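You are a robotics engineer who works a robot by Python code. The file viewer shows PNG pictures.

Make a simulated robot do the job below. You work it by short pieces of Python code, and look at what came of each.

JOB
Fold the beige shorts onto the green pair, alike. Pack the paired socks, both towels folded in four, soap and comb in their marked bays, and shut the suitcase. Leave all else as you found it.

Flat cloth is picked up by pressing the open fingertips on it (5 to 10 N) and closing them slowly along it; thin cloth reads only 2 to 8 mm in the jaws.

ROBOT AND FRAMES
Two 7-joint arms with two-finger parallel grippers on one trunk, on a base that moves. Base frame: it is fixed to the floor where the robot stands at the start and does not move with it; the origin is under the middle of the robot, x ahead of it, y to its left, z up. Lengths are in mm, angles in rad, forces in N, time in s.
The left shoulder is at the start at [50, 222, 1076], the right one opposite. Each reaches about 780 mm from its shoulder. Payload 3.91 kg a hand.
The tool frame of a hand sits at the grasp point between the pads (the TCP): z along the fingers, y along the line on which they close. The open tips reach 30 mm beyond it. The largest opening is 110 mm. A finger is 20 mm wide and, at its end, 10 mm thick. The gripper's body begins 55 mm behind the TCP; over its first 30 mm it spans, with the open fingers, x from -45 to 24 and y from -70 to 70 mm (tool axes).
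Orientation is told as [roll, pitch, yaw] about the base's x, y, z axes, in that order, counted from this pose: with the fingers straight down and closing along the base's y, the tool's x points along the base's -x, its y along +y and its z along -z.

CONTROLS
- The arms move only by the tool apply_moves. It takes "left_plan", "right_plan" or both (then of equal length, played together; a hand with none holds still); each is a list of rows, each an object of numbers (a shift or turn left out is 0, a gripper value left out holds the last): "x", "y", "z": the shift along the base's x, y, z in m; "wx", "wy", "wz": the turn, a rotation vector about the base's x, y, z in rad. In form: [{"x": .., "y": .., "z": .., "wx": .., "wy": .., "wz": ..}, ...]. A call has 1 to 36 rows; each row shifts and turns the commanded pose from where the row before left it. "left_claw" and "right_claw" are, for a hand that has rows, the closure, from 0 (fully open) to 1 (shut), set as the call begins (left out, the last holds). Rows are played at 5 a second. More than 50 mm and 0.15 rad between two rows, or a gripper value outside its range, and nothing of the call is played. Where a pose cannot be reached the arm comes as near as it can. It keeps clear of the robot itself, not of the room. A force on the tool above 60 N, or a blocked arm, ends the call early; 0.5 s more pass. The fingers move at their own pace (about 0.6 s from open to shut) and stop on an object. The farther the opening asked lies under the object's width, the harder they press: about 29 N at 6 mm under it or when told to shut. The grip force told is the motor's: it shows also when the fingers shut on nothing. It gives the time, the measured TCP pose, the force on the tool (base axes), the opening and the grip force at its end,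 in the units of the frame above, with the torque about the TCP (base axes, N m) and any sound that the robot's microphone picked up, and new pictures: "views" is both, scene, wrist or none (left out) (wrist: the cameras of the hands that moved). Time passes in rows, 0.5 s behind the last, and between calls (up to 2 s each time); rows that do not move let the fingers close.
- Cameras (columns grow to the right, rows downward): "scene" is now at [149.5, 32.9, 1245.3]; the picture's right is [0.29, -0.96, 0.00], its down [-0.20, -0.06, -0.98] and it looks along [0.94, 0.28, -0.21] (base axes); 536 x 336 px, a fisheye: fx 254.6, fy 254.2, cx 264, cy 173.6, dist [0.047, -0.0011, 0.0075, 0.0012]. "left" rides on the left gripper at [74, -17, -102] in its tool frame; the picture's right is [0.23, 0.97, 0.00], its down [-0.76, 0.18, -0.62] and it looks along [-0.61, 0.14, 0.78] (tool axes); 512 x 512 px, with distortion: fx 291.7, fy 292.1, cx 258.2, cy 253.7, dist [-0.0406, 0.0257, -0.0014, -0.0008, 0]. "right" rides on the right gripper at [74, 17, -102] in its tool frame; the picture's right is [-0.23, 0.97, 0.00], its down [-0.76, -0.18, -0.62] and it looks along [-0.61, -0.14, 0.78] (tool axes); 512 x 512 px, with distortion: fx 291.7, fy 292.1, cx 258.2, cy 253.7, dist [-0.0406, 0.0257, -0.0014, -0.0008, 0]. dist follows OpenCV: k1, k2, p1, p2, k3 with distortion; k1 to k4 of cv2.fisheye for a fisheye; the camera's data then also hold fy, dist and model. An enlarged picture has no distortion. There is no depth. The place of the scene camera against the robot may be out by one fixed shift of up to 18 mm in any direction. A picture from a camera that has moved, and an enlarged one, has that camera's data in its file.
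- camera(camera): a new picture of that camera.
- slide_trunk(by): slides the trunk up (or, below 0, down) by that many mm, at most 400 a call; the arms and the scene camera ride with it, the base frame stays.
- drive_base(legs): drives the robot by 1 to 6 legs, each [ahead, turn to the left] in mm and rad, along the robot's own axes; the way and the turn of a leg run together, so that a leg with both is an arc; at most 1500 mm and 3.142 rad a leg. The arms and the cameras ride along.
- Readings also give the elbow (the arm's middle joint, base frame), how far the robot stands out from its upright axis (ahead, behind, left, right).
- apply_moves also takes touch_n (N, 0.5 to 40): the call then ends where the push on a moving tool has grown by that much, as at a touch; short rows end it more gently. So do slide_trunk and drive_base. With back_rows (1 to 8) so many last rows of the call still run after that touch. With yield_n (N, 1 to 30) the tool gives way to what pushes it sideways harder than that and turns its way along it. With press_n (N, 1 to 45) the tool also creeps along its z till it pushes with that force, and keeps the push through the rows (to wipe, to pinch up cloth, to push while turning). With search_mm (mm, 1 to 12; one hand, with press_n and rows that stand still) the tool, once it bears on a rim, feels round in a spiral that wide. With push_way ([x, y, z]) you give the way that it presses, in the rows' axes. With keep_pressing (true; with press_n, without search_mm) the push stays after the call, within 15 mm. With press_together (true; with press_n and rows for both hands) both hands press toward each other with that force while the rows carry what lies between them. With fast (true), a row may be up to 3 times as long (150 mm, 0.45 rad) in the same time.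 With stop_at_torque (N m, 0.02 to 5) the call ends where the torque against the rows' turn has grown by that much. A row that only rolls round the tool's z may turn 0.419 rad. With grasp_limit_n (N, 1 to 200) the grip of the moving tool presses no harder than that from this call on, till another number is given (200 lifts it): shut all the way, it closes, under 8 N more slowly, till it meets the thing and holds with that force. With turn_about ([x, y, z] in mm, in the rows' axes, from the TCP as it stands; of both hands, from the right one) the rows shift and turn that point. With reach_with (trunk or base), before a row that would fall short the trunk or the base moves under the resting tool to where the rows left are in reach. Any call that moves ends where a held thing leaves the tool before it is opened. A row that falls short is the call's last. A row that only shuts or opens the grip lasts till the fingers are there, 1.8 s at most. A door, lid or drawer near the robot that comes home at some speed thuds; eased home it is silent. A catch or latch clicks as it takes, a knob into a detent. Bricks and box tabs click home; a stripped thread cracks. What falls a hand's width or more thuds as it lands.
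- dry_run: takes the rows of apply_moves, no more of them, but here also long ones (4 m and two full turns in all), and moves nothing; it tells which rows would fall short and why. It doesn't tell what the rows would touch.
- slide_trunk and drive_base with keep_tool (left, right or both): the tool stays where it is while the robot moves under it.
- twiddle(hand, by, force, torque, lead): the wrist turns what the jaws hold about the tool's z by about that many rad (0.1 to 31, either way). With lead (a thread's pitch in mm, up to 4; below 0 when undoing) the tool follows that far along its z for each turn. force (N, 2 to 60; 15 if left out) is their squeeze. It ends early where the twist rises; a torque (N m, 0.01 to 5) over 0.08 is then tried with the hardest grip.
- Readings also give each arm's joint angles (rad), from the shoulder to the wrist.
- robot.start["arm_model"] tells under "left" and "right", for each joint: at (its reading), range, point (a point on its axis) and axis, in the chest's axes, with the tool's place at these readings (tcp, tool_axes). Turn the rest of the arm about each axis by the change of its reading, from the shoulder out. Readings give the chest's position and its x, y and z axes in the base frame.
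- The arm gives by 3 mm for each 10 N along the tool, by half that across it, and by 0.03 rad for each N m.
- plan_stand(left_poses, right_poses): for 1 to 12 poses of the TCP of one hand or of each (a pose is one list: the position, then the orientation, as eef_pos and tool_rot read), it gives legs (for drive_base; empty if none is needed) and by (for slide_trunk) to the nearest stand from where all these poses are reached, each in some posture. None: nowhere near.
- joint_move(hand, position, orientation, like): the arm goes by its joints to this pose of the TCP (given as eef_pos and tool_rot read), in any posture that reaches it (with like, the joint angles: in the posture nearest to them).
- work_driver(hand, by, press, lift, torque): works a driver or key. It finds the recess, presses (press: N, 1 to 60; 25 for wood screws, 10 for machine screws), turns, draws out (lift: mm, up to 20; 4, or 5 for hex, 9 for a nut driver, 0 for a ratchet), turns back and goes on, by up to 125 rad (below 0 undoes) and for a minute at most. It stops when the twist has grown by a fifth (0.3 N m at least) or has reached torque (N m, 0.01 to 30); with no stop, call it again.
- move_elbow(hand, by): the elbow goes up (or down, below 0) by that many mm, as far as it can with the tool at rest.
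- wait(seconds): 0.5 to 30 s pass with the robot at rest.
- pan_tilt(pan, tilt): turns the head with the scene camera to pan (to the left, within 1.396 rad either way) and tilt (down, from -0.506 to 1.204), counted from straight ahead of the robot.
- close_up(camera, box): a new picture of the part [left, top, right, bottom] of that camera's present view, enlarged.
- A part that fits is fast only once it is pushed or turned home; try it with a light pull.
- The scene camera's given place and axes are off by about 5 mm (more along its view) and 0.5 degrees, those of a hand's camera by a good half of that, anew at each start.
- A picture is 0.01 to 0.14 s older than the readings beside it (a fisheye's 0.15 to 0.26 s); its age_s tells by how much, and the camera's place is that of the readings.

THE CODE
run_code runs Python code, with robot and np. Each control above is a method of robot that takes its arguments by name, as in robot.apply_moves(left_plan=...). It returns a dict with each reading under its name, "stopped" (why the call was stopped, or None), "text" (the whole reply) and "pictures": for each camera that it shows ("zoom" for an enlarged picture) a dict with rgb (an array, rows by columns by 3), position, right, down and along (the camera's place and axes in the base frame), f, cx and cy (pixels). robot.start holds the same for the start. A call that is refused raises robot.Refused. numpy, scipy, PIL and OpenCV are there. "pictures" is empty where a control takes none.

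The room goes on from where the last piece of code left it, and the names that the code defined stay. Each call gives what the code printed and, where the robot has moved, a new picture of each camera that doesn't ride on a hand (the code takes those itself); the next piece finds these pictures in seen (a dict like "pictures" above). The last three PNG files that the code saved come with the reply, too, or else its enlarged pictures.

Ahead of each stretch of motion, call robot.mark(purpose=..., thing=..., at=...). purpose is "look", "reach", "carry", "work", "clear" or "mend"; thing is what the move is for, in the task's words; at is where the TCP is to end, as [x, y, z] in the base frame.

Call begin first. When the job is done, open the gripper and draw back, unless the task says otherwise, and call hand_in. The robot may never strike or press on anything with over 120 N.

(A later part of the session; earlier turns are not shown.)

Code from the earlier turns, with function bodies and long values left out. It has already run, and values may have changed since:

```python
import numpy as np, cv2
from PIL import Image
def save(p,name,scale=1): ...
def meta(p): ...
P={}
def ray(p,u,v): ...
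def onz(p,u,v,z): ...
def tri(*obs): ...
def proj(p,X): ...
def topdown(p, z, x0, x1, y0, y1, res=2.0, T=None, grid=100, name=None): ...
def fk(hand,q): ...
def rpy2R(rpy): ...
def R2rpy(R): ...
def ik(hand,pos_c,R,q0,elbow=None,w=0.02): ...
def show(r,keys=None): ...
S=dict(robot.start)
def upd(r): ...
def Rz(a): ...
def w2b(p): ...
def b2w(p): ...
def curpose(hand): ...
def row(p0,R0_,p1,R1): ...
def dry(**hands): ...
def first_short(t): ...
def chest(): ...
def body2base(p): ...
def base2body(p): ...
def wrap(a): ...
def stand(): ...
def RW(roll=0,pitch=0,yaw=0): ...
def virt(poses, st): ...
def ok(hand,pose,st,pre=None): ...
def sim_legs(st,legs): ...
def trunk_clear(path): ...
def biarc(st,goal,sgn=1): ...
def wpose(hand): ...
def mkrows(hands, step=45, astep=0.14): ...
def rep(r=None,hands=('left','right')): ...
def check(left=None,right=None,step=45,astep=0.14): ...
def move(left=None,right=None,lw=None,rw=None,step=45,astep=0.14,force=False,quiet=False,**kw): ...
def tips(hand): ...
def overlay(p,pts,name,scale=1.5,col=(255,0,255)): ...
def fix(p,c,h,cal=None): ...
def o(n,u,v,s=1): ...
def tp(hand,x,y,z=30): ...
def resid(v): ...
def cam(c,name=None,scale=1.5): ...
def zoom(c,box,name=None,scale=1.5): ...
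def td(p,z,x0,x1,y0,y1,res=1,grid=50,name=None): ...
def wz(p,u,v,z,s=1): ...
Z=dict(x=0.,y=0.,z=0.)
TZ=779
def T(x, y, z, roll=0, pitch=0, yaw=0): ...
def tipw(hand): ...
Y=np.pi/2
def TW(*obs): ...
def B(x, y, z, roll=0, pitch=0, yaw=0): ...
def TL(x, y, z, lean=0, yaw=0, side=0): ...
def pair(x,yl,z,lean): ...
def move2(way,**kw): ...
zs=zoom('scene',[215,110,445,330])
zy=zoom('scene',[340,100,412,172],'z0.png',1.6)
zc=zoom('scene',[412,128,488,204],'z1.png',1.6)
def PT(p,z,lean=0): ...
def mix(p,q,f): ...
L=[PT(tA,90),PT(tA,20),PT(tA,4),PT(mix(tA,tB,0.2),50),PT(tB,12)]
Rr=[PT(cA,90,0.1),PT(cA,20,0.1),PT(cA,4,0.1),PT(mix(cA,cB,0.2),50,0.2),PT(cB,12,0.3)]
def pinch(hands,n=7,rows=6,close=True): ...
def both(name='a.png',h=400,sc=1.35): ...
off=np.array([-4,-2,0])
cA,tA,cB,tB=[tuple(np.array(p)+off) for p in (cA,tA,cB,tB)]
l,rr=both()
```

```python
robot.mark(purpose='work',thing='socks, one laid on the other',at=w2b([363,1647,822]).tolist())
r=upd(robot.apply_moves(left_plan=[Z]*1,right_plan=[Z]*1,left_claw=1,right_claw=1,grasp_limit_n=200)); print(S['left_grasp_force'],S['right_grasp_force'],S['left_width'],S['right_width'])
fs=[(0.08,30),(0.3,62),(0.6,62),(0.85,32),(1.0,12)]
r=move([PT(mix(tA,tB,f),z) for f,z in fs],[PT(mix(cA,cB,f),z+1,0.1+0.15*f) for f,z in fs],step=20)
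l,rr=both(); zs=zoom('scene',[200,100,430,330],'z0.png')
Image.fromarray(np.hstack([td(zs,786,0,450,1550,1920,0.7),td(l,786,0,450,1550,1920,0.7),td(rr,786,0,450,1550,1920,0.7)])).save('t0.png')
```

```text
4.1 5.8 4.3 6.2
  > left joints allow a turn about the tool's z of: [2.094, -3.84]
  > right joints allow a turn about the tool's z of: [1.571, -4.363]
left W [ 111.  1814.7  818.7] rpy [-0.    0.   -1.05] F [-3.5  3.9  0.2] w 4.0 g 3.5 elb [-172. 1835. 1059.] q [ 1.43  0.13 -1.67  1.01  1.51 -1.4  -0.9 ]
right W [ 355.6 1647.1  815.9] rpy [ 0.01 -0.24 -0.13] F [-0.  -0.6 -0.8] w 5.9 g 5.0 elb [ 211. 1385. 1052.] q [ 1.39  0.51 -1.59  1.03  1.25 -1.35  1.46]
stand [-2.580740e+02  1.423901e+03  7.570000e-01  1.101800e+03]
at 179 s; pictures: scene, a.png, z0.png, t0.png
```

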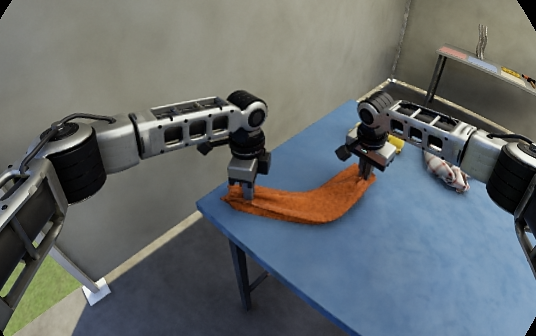

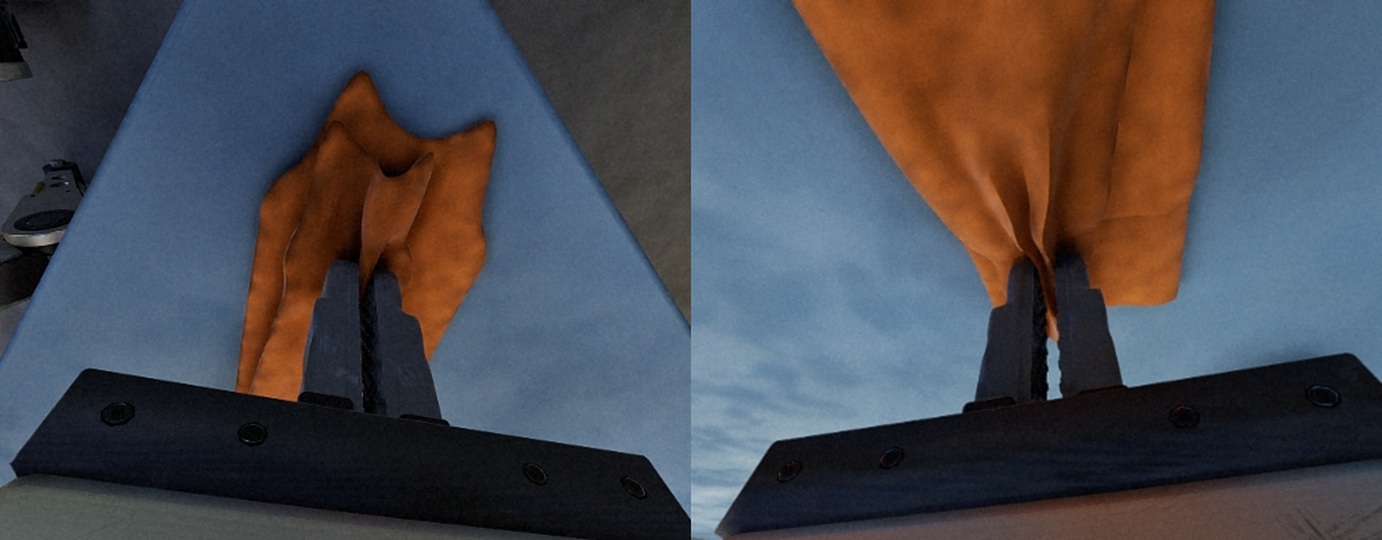

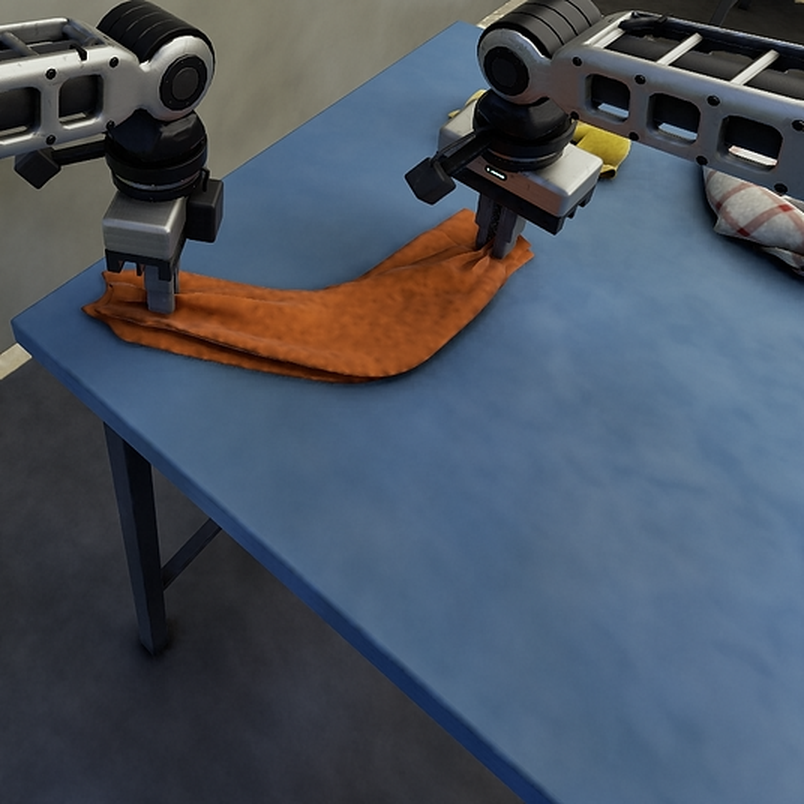

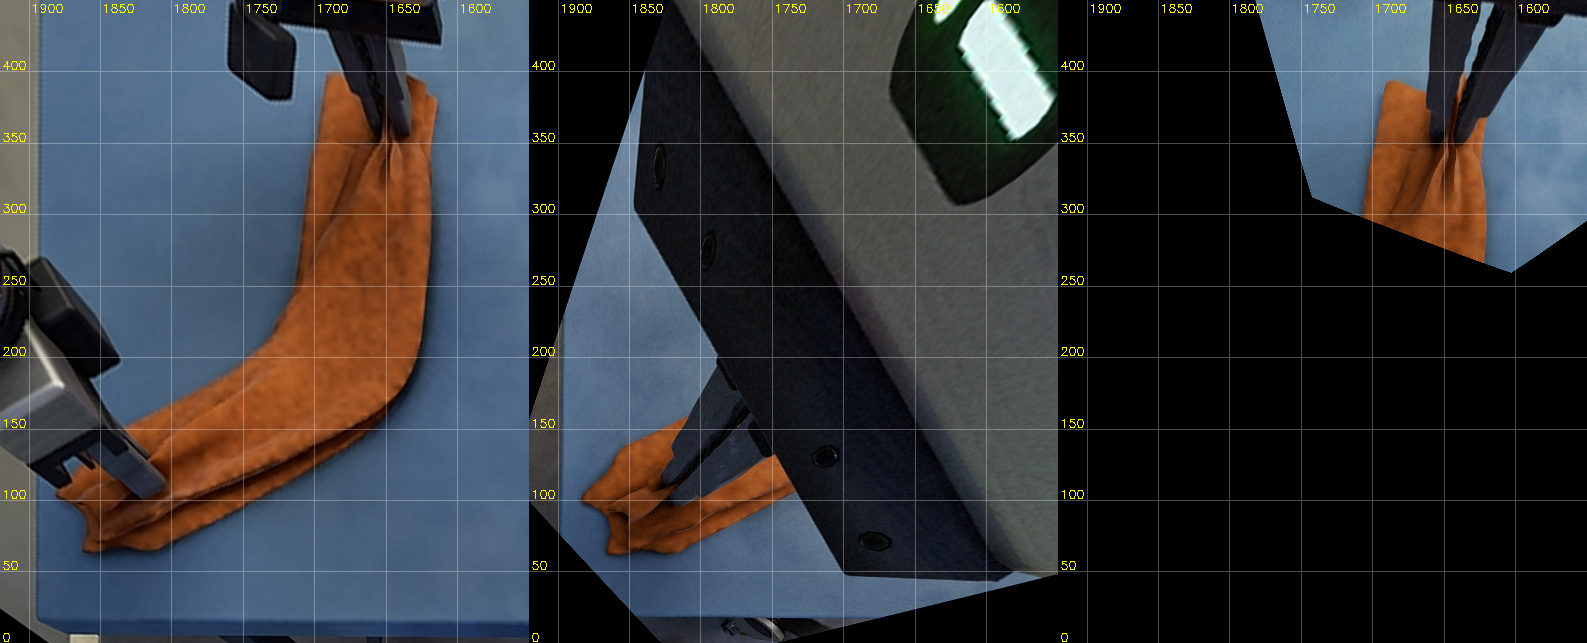

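```python
cB2=(362,1657,-0.133); tB2=(107,1822,-1.045)
r=move([PT(tB2,8)],[PT(cB2,10,0.25)],step=10,quiet=True)
r=move([PT(tB2,8)]*3,[PT(cB2,10,0.25)]*3,lw=46,rw=46,quiet=True)
robot.mark(purpose='reach',thing='paired socks, at the heel',at=w2b([195,1680,815]).tolist())
r=move([PT(tB2,50),T(20,1860,170,0,0,-0.5)],[PT(cB2,50,0.25),T(290,1600,140,0,0,0.4)],step=40)
zs=zoom('scene',[200,100,430,330],'z0.png'); td(zs,788,0,450,1550,1920,0.6,name='t0.png');
```

```text
> left joints allow a turn about the tool's z of: [2.618, -3.316]
  > right joints allow a turn about the tool's z of: [1.92, -4.014]
left W [  20.9 1859.3  979.2] rpy [-0.   0.  -0.5] F [-5.   3.1 -0.8] w 45.6 g 0.0 elb [-263. 1894. 1136.] q [ 1.7   0.49 -1.54  1.44  1.67 -1.68 -0.31]
right W [ 289.9 1599.6  949.6] rpy [0.  0.  0.4] F [ 0.1  0.3 -2.4] w 45.9 g 0.1 elb [ 229. 1319. 1106.] q [ 1.58  0.75 -1.46  1.41  1.56 -1.69  1.02]
stand [-2.577400e+02  1.424037e+03  7.570000e-01  1.101200e+03]
at 183 s; pictures: scene, z0.png, t0.png
```

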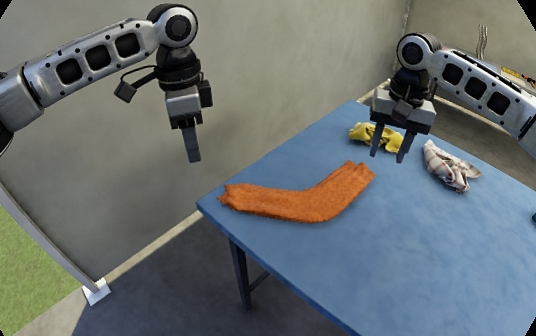

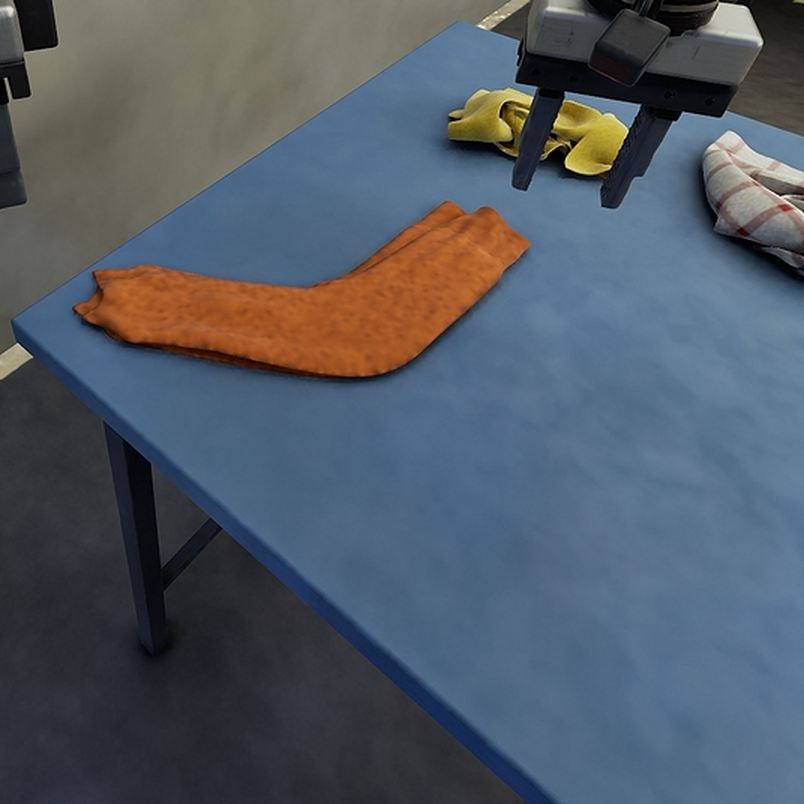

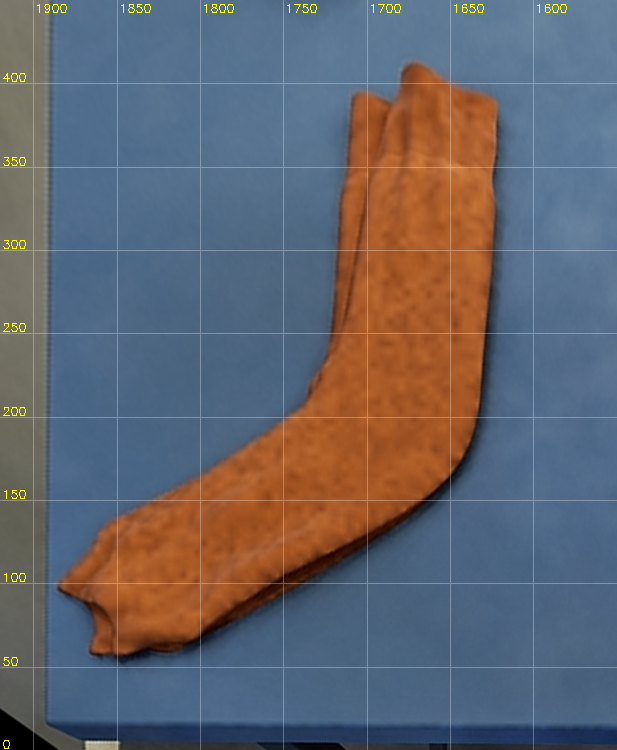

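```python
hp=(188,1686,1.008)
r=move([B(330,330,1000,0,-0.2,-0.5),B(330,330,1000,0,-0.2,-0.5)],[PT(hp,60),PT(hp,13)],rw=60,step=[40,25],quiet=True)
pinch(['right'],n=8)
rr=cam('right','r.png')
```

```text
pressed {'right': ([188.2, 1686.5, 5.2], 3.0, 8.2)}
  > right joints allow a turn about the tool's z of: [2.269, -3.665]
right W [ 187.6 1687.2  814. ] rpy [ 0.   -0.01  1.01] F [ 0.4  0.7 10.8] w 7.1 g 12.4 elb [ 205. 1401. 1043.] q [ 1.36  0.45 -1.57  1.39  1.4  -1.44  0.69]
stand [-2.586430e+02  1.423608e+03  7.570000e-01  1.099400e+03]
at 193 s; pictures: scene, r.png
```

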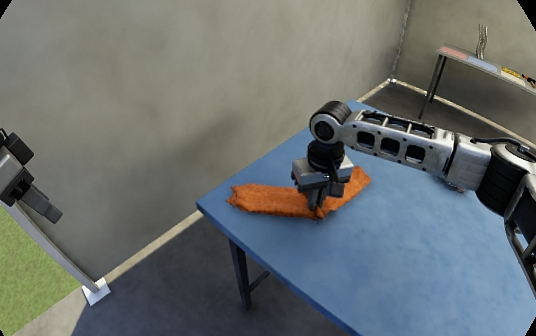

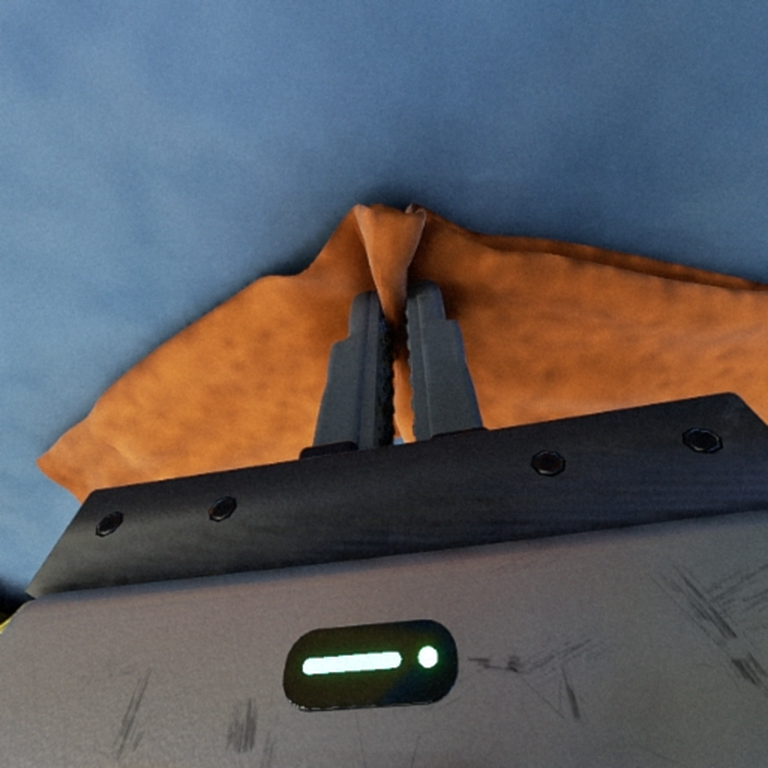

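```python
robot.mark(purpose='carry',thing='paired socks, to the SOCKS bay',at=w2b([340,345,845]).tolist())
r=move(None,[T(195,1700,90,0,0.05,1.008)],step=20)
rr=cam('right','r.png'); zs=zoom('scene',[200,100,430,330],'z0.png')
```

```text
> right joints allow a turn about the tool's z of: [2.269, -3.491]
right W [ 196.7 1700.4  893.8] rpy [-0.    0.06  1.  ] F [-1.2  1.3 -1. ] w 7.1 g 11.7 elb [ 201. 1421. 1078.] q [ 1.49  0.39 -1.49  1.27  1.52 -1.64  0.63]
stand [-2.579560e+02  1.423979e+03  7.570000e-01  1.099300e+03]
at 194 s; pictures: scene, r.png, z0.png
```

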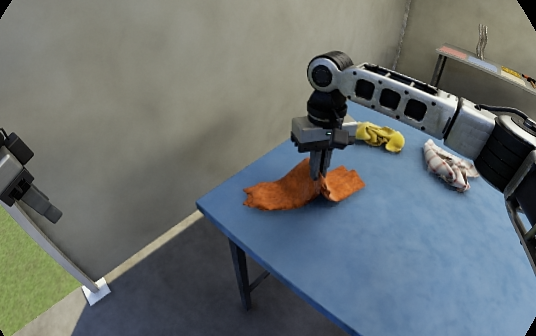

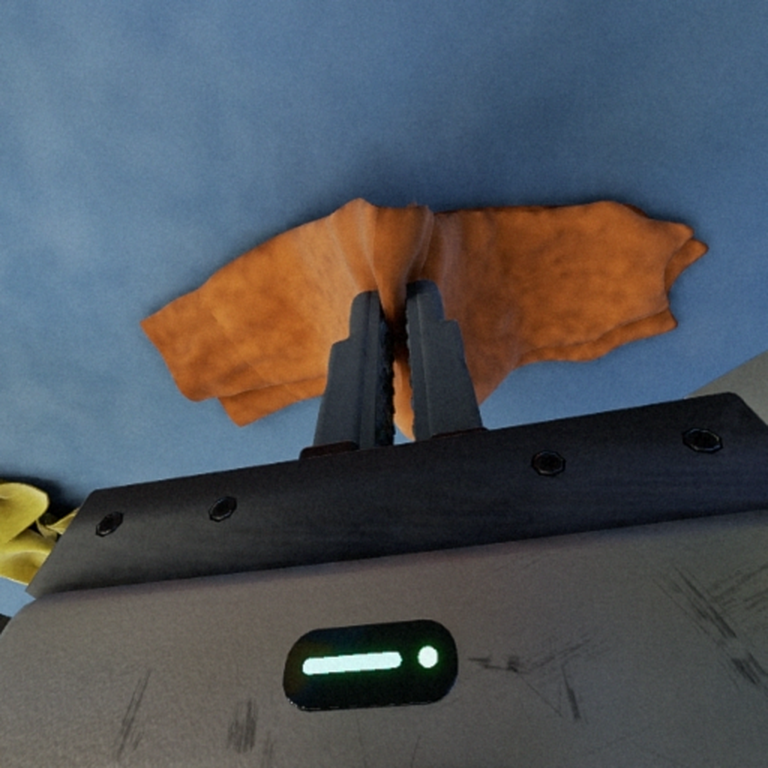

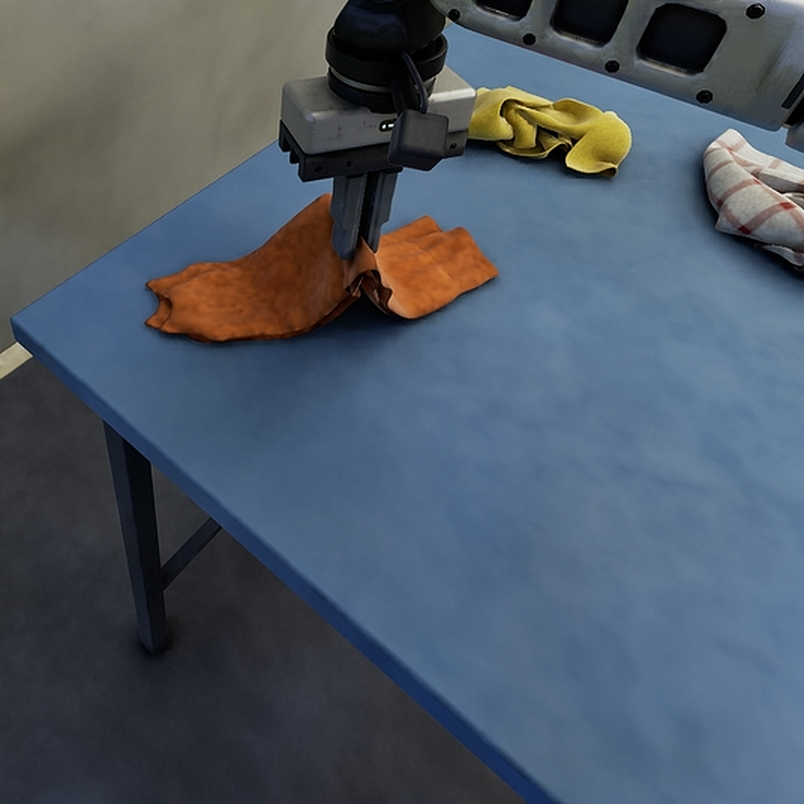

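```python
def BT(x,y,z,roll=0,pitch=0,yaw=0):
    # fingertip pose in the body frame, z above the table
    R=Rz(chest()[1])@rpy2R([roll,pitch,yaw]); p=body2base([x,y,TZ+z])-R@[0,0,30]; return (b2w(p),R)
r=move(None,[T(215,1700,240,0,0.1,1.05),BT(380,-380,350,0,0,0.574)],step=35)
def goto_line(Yb,head,X=-262):
    # turn along the table, drive to Yb on the line X, turn to head
    st=stand(); d=np.array([X-st[0],Yb-st[1]]); L=np.hypot(*d)*np.sign(d[1]); a=np.arctan2(d[1]*np.sign(d[1]),d[0]*np.sign(d[1]))
    r=upd(robot.drive_base(legs=[[0,float(wrap(a-st[2]))]]))
    st=stand(); d=np.array([X-st[0],Yb-st[1]]); a=np.arctan2(d[1]*np.sign(d[1]),d[0]*np.sign(d[1])); e=wrap(a-st[2])
    r=upd(robot.drive_base(legs=[[float(L),float(2*e)]]))
    if r['stopped']: print('STOPPED',r['stopped']); return r
    st=stand()
    if abs(wrap(head-st[2]))>0.03: r=upd(robot.drive_base(legs=[[0,float(wrap(head-st[2]))]]))
    return r
r=goto_line(380,0.7); rep(r)
r=upd(robot.pan_tilt(pan=-0.7,tilt=0.75))
s=cam('scene','s.png',2); rr=cam('right','r.png')
```

```text
> right joints allow a turn about the tool's z of: [3.142, -2.793]
right W [ 279.  1408.2 1158.2] rpy [-0.   -0.    1.33] F [-0.9  2.1 -0.2] w 7.1 g 11.6 elb [ 174. 1172. 1218.] q [ 2.55  1.1  -2.01  1.57  1.99 -2.01 -0.11]
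stand [-2.579160e+02  1.424175e+03  7.570000e-01  1.099000e+03]
left W [-221.4  831.9  999.6] rpy [ 0.   -0.2   0.19] F [-1.4  1.8 -0.3] w 45.6 g 0.0 elb [-536.  818. 1107.] q [ 1.76  1.54 -1.42  2.25  1.74 -1.64  0.23]
right W [ 268.5  315.7 1158.7] rpy [-0.   -0.    1.27] F [-0.5  0.3 -0.3] w 6.8 g 11.2 elb [ 148.   87. 1219.] q [ 2.54  1.1  -2.01  1.57  1.99 -2.01 -0.11]
stand [-2.66441e+02  3.67535e+02  6.88000e-01  1.09900e+03]
at 210 s; pictures: scene, s.png, r.png
```

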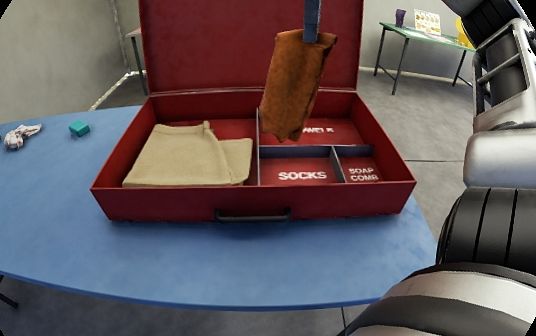

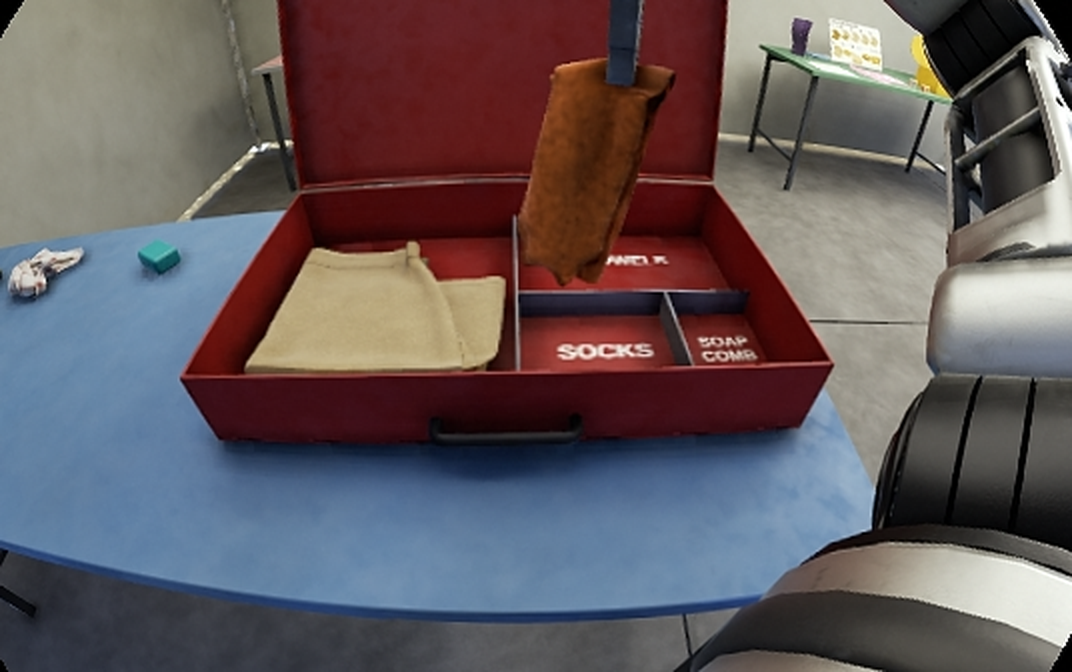

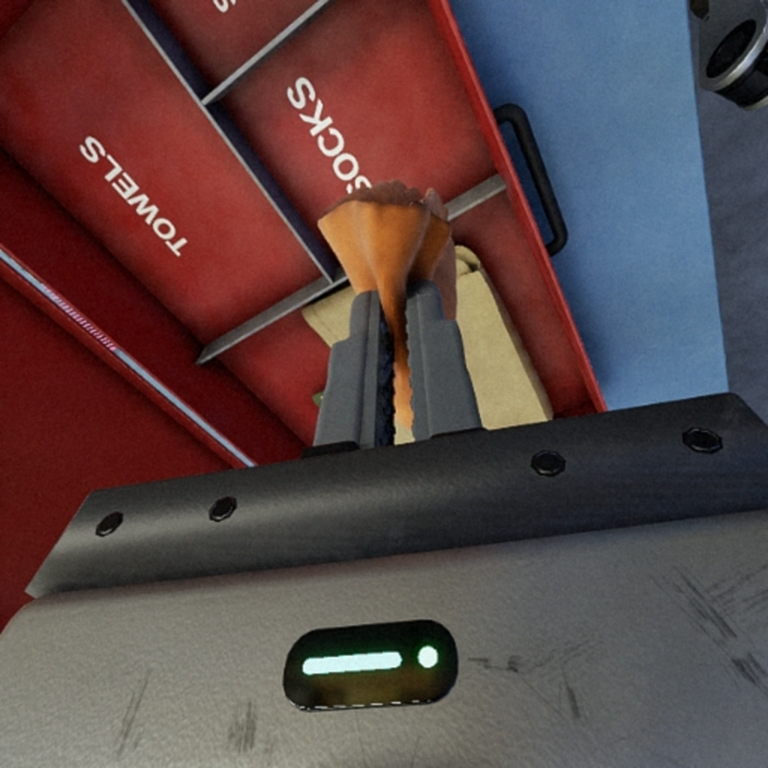

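```python
def onplane(p,u,v,p0,n,s=1):
    o,d=ray(p,(u+.5)/s-.5,(v+.5)/s-.5); t=((p0-o)@n)/(d@n); return np.round(b2w(o+t*d),1)
p,R=curpose('right')
for uv in [(560,283),(598,280),(520,258),(553,68),(674,72)]: print(onplane(s,*uv,p,R[:,1],2))
print('bay corners',wz(rr,205,102,831,1.5),wz(rr,338,280,831,1.5),wz(rr,505,185,831,1.5),'wall',wz(rr,495,125,889,1.5))
print('from head',wz(s,517,293,831,2),wz(s,666,292,831,2),wz(s,183,378,889.5,2),wz(s,832,365,889.5,2))
print('wheel',wz(rr,735,55,50,1.5))
```

```text
[282.  354.6 926.6]
[270.7 318.9 938. ]
[294.3 394.  948.5]
[ 285.   366.8 1135. ]
[ 256.8  277.8 1142. ]
bay corners [391.6 209.3 831. ] [387.7 399.9 831. ] [199.5 399.4 831. ] wall [194.9 335.6 889. ]
from head [394.7 398.2 831. ] [395.8 202.5 831. ] [188.7 743.4 889.5] [195.7  75.8 889.5]
wheel [-403.2  674.6   50. ]
at 210 s; pictures: none, as the robot has not moved
```

```python
way=[TL(355,257,240,0,Y),TL(352,258,206,0,Y),TL(300,268,162,0,Y),TL(245,280,114,0,Y),TL(236,284,96,-0.1,Y)]
way2=[TL(252,290,76,-0.3,Y),TL(285,296,58,-0.55,Y),TL(308,300,46,-0.7,Y)]
print(check(None,way+way2,40))
r=move(None,way,step=[35,20,18,18,12])
rr=cam('right','r.png'); zs=zoom('scene',[240,110,390,260],'z0.png')
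```

```text
every row is in reach
  > right joints allow a turn about the tool's z of: [3.316, -2.618]
right W [238.4 284.3 905.1] rpy [0.1  0.   1.57] F [-0.3  0.9  2. ] w 6.8 g 11.3 elb [ 132.   25. 1112.] q [ 2.13  1.49 -2.18  2.01  1.68 -1.55 -0.38]
stand [-2.66363e+02  3.67418e+02  6.88000e-01  1.09990e+03]
at 214 s; pictures: scene, r.png, z0.png
```

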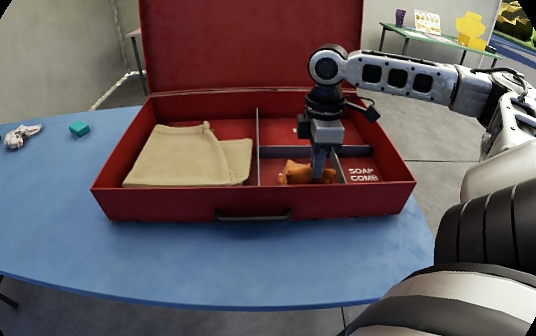

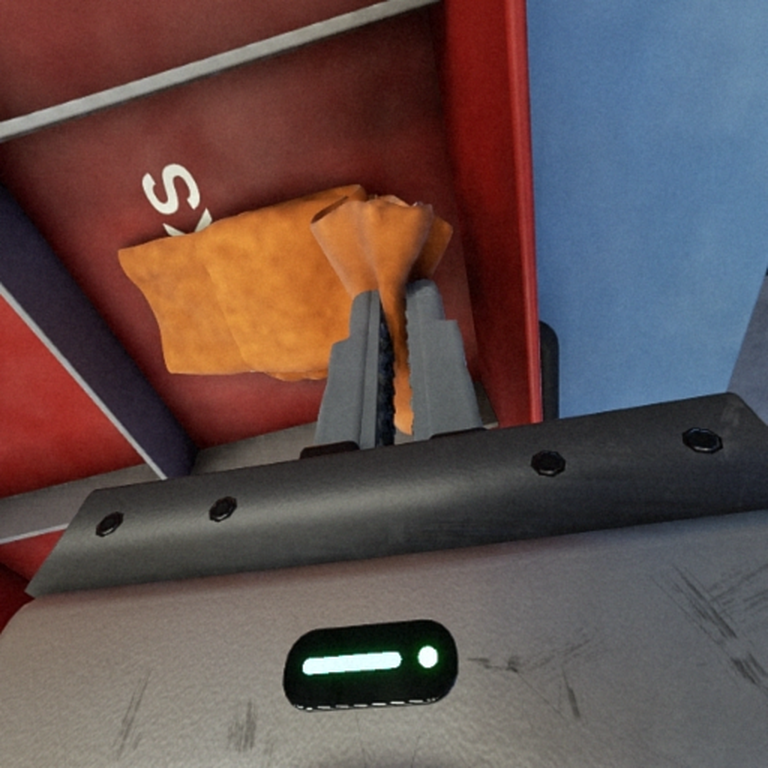

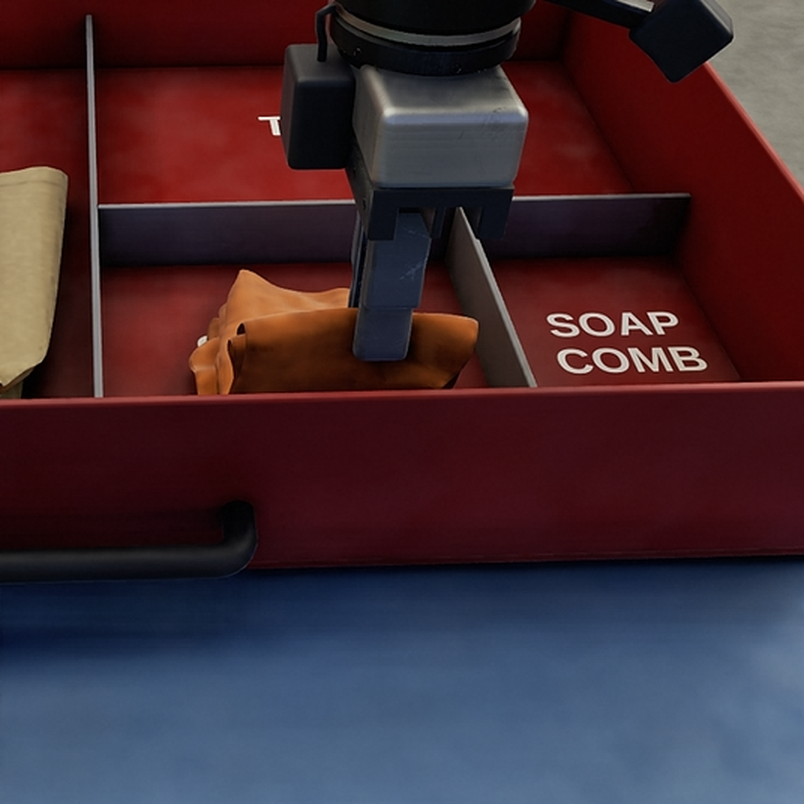

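```python
r=move(None,way2,step=15)
r0=cam('right','r0.png')
robot.mark(purpose='clear',thing='paired socks',at=w2b([300,330,1000]).tolist())
r=move(None,[TL(310,300,48,-0.7,Y)],rw=36,step=0.8,quiet=True)
r=move(None,[TL(335,300,56,-0.6,Y),TL(355,300,110,-0.4,Y),TL(290,250,220,0,Y-0.3)],step=[12,30,45])
rr=cam('right','r.png'); zs=zoom('scene',[240,110,390,260],'z0.png')
```

```text
> right joints allow a turn about the tool's z of: [4.189, -1.92]
right W [328.2 300.  847.5] rpy [ 0.7  -0.    1.57] F [-0.8  1.5  1.6] w 6.8 g 10.6 elb [ 207.  179. 1090.] q [ 1.57  0.91 -2.09  0.82  2.29 -1.82 -1.06]
stand [-2.66481e+02  3.67339e+02  6.88000e-01  1.09900e+03]
  > right joints allow a turn about the tool's z of: [3.142, -2.618]
right W [ 290.8  249.9 1029.4] rpy [-0.01  0.    1.27] F [-0.7  1.7  0.3] w 35.6 g 0.1 elb [ 132.   27. 1127.] q [ 2.36  1.46 -2.01  1.8   1.72 -1.88 -0.24]
stand [-2.66265e+02  3.67398e+02  6.88000e-01  1.09750e+03]
at 220 s; pictures: scene, r0.png, r.png, z0.png
```

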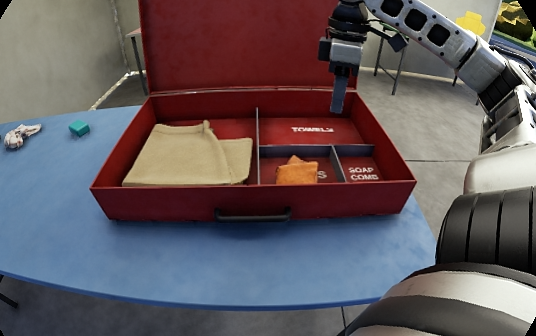

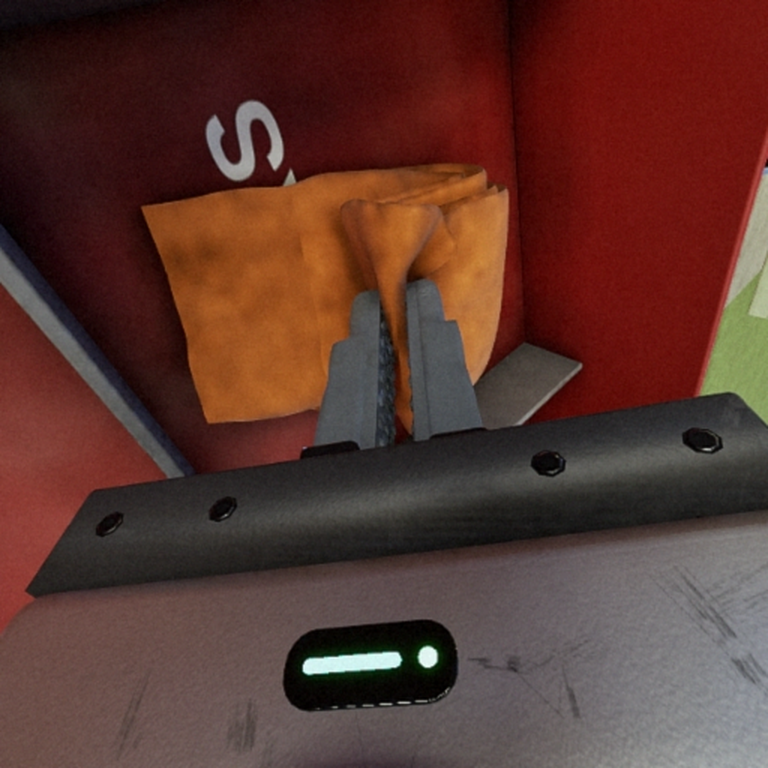

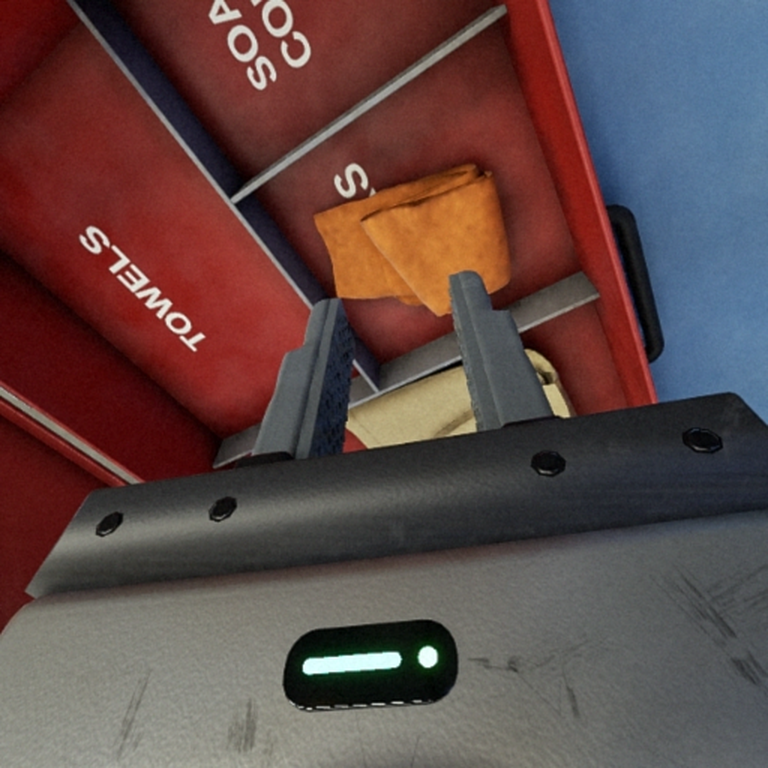

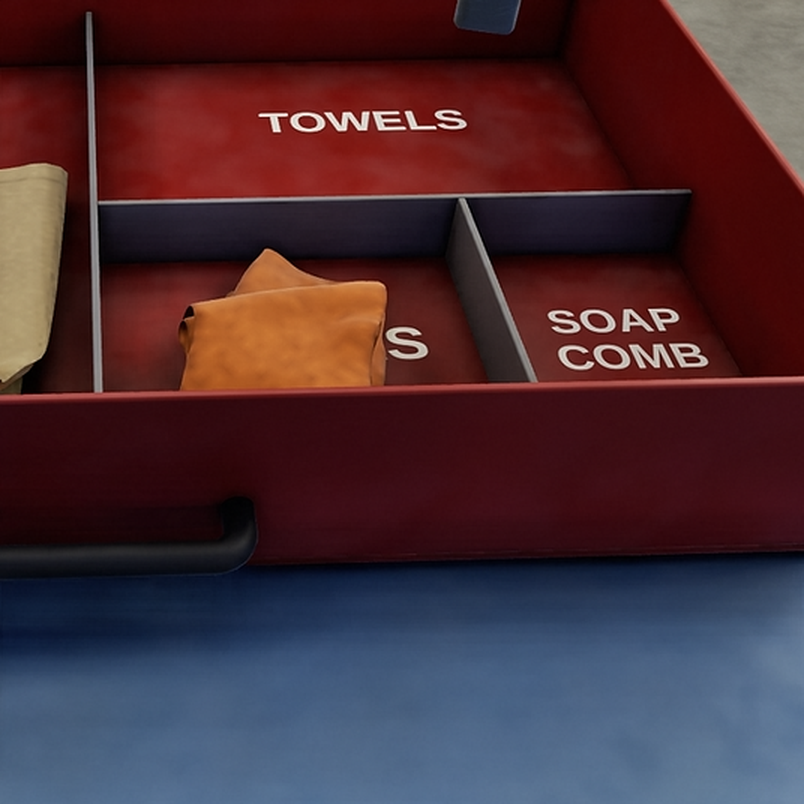

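```python
robot.mark(purpose='reach',thing='checked towel',at=w2b([560,1420,900]).tolist())
r=goto_line(1390,1.1,X=-250); rep(r)
s=cam('scene','s.png',2)
uv=proj(s,w2b([600,1450,790]))[0]; print(uv)
```

```text
left W [-393.1 1858.   999.9] rpy [ 0.01 -0.2   0.6 ] F [-2.4 -0.  -0.9] w 45.6 g 0.1 elb [-675. 1719. 1106.] q [ 1.76  1.54 -1.41  2.24  1.75 -1.64  0.23]
right W [ 308.4 1531.6 1029.2] rpy [-0.01  0.    1.69] F [-0.3  0.2  1.4] w 35.6 g 0.0 elb [ 254. 1263. 1127.] q [ 2.35  1.46 -2.    1.8   1.72 -1.88 -0.24]
stand [-2.480310e+02  1.414526e+03  1.102000e+00  1.097400e+03]
[363.9132745  132.19037373]
at 230 s; pictures: scene, s.png
```

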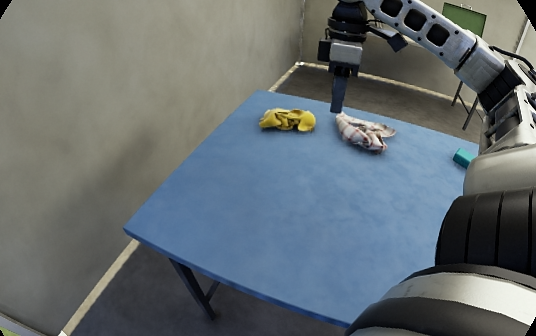

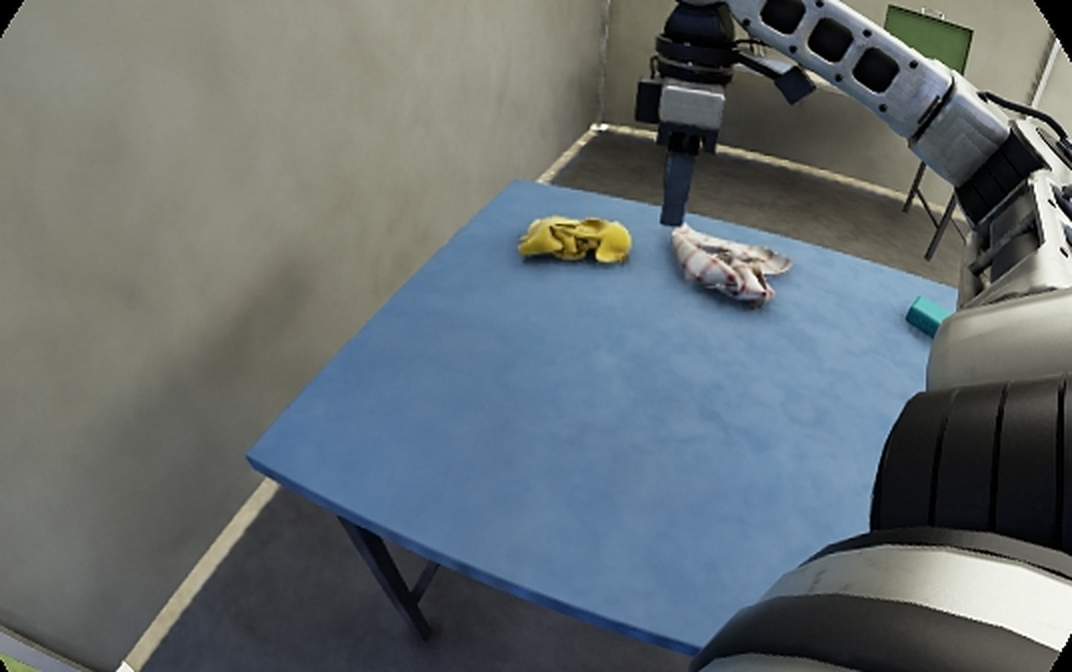

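```python
zc2=zoom('scene',[330,98,402,170],'z0.png',1.6); zy2=zoom('scene',[252,85,324,157]); P['zy2']=zy2
print(check(None,[TL(520,1430,170,0,0.2)]))
r=move(None,[TL(520,1430,170,0,0.2)],rw=60)
rc=cam('right'); zr=zoom('right',[90,0,430,340],'r.png',1.8)
```

```text
every row is in reach
  > right joints allow a turn about the tool's z of: [2.618, -3.316]
right W [ 520.3 1429.9  979.1] rpy [0.  0.  0.2] F [-1.  -0.1 -3. ] w 59.8 g 0.1 elb [ 263. 1303. 1138.] q [ 2.15  1.32 -2.13  0.78  1.66 -1.67  0.33]
stand [-2.479530e+02  1.414408e+03  1.101000e+00  1.096700e+03]
at 232 s; pictures: scene, z0.png, r.png
```

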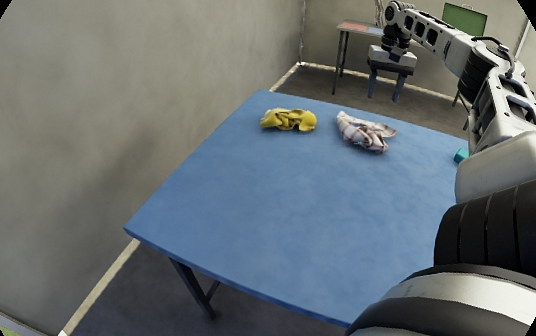

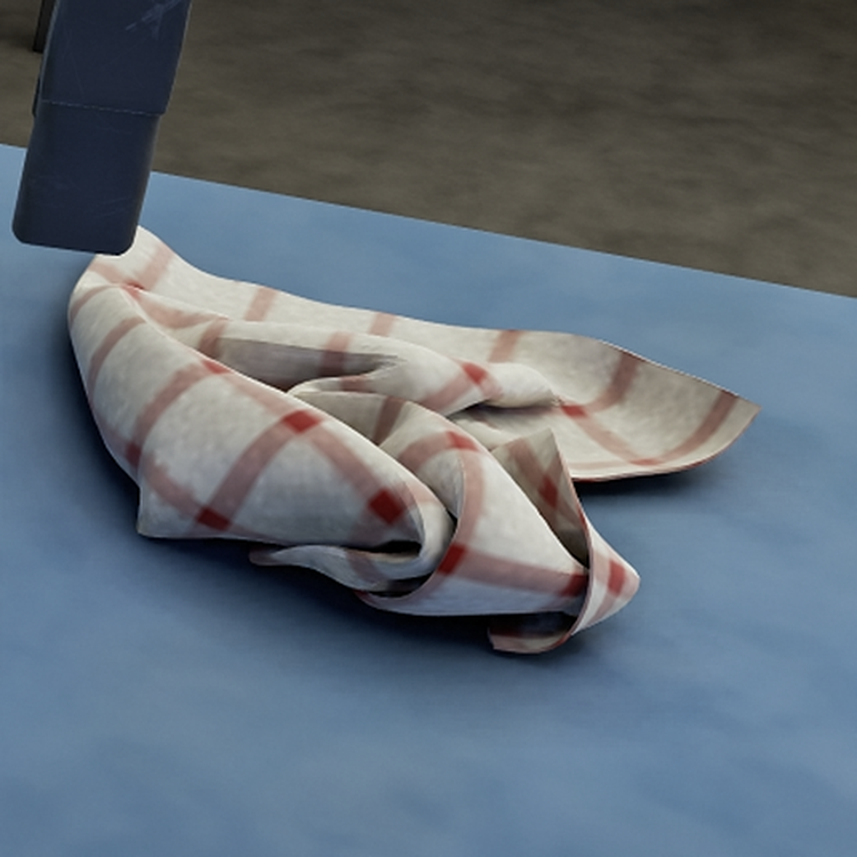

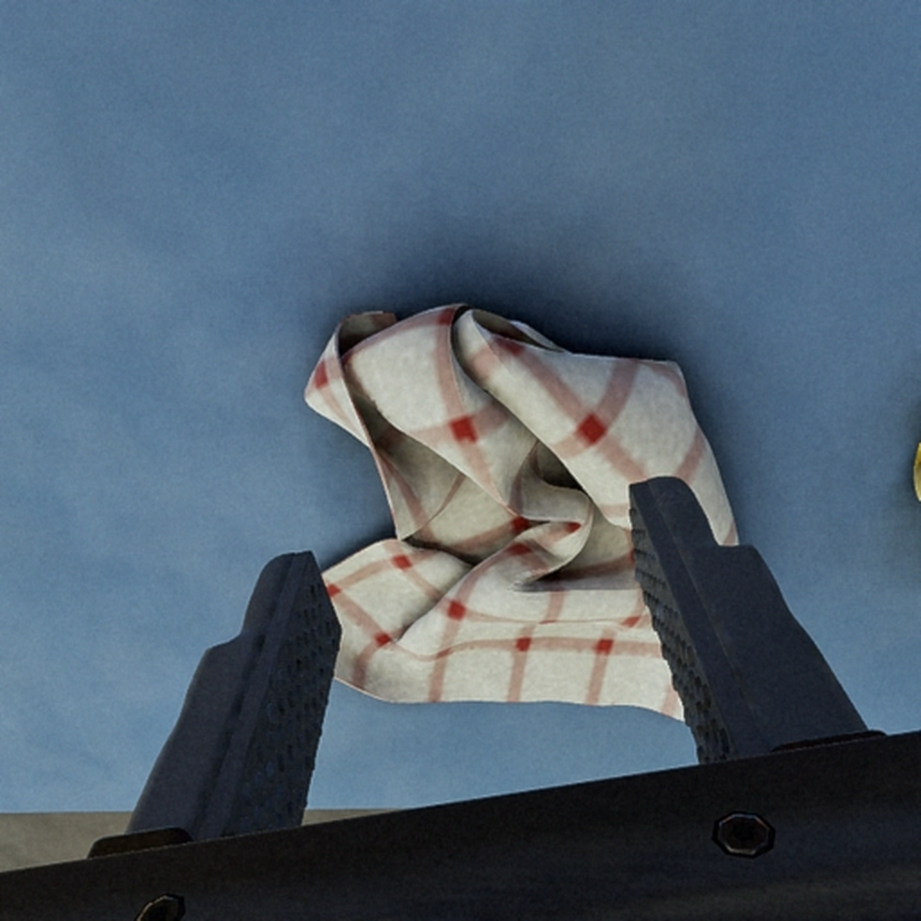

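```python
bz=fix(P['s1z0'],'scene',0); zc1=P['zc1']
print('right corner',TW((zc2,760,409,1.6),(zc1,745,492,1.6),(bz,215,297,1)), TW((zc2,760,409,1.6),(zc1,745,492,1.6)))
print('front-left corner',TW((zc2,137,537,1.6),(zc1,132,472,1.6),(zr,677,363,1.8)))
print('tip up',TW((zc2,553,430,1.6),(zc1,539,470,1.6)))
print('front tip',TW((zc2,492,648,1.6),(zc1,437,633,1.6),(zr,394,315,1.8)))
print('back-left',TW((zc1,170,235,1.6),(bz,333,271,1)))
im=Image.fromarray(bz['rgb'][170:330,165:395]).resize((1150,800),Image.LANCZOS); im.save('a.png')
td(zr,800,460,740,1300,1580,0.35,name='t0.png');
```

```text
right corner (array([ 643.1, 1339.2,  800. ]), [2.4, 1.9, 3.9]) (array([ 594. , 1351.3,  827.6]), [0.4, 0.4])
front-left corner (array([ 535.1, 1508. ,  779. ]), [1.6, 1.5, 0.7])
tip up (array([ 536.6, 1409. ,  840.3]), [0.4, 0.4])
front tip (array([ 514.9, 1404.4,  780.6]), [1.3, 0.8, 0.6])
back-left (array([ 696.6, 1540.5,  793.9]), [1.9, 1.9])
at 232 s; pictures: a.png, t0.png
```

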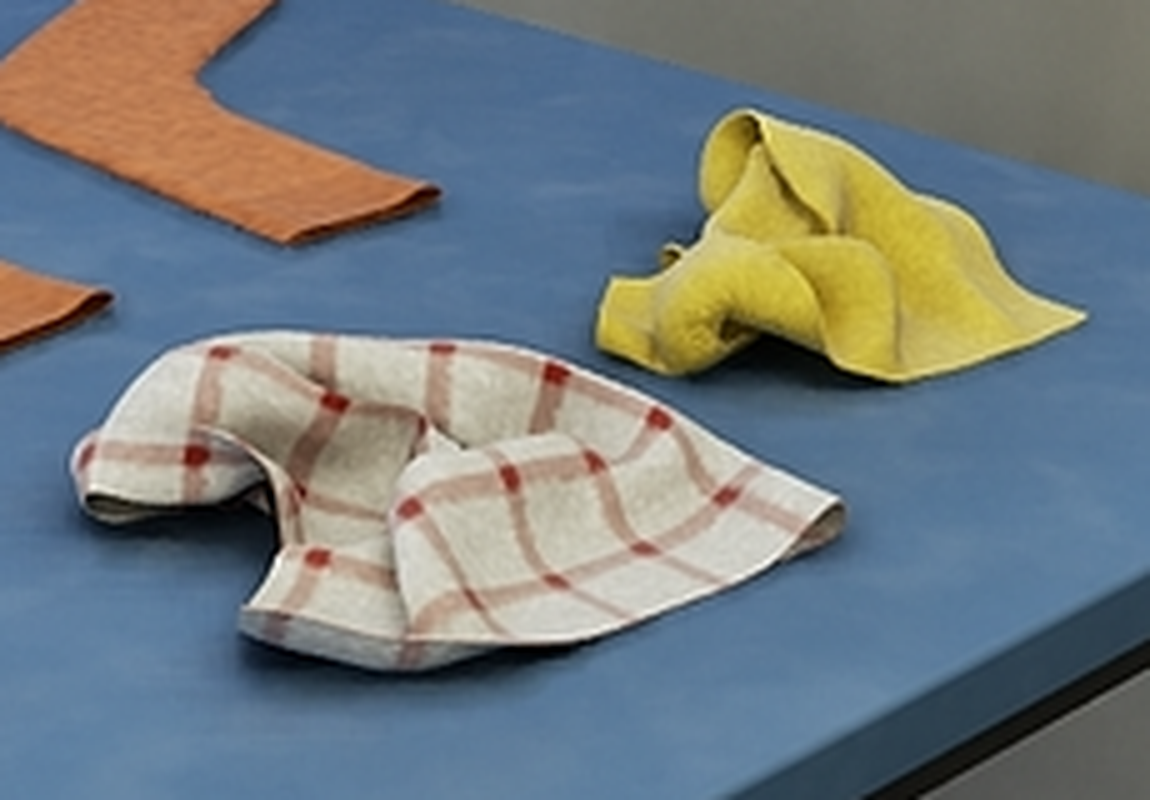

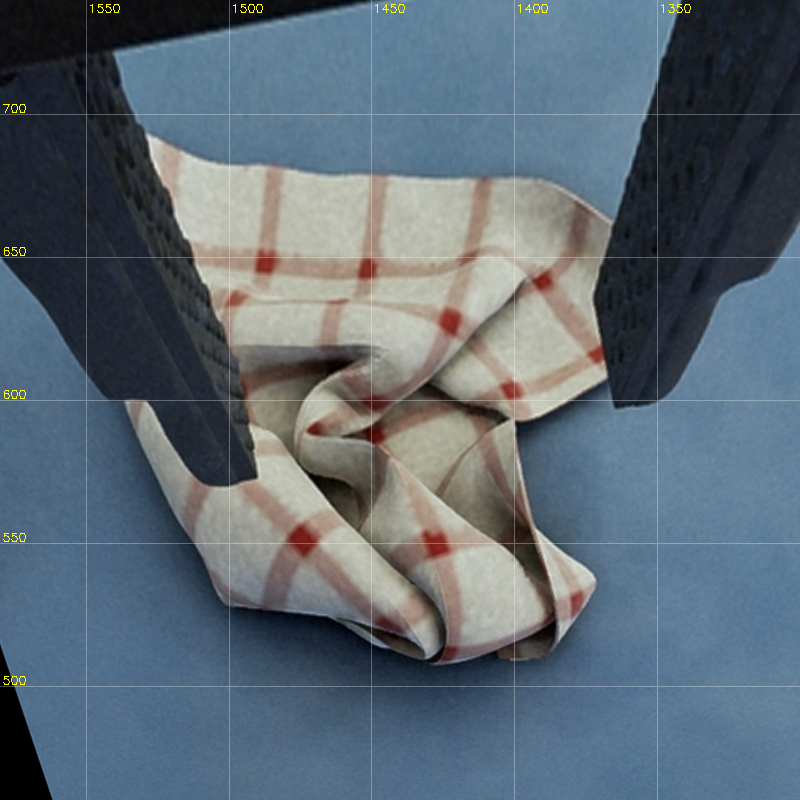

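```python
for lean in [0.45,0.55,0.65]:
    print(lean,check(None,[T(640,1355,70,0,-lean,0),T(640,1355,5,0,-lean,0)])[:150])
```

```text
0.45 every row is in reach
0.55 every row is in reach
0.65 every row is in reach
at 232 s; pictures: scene
```

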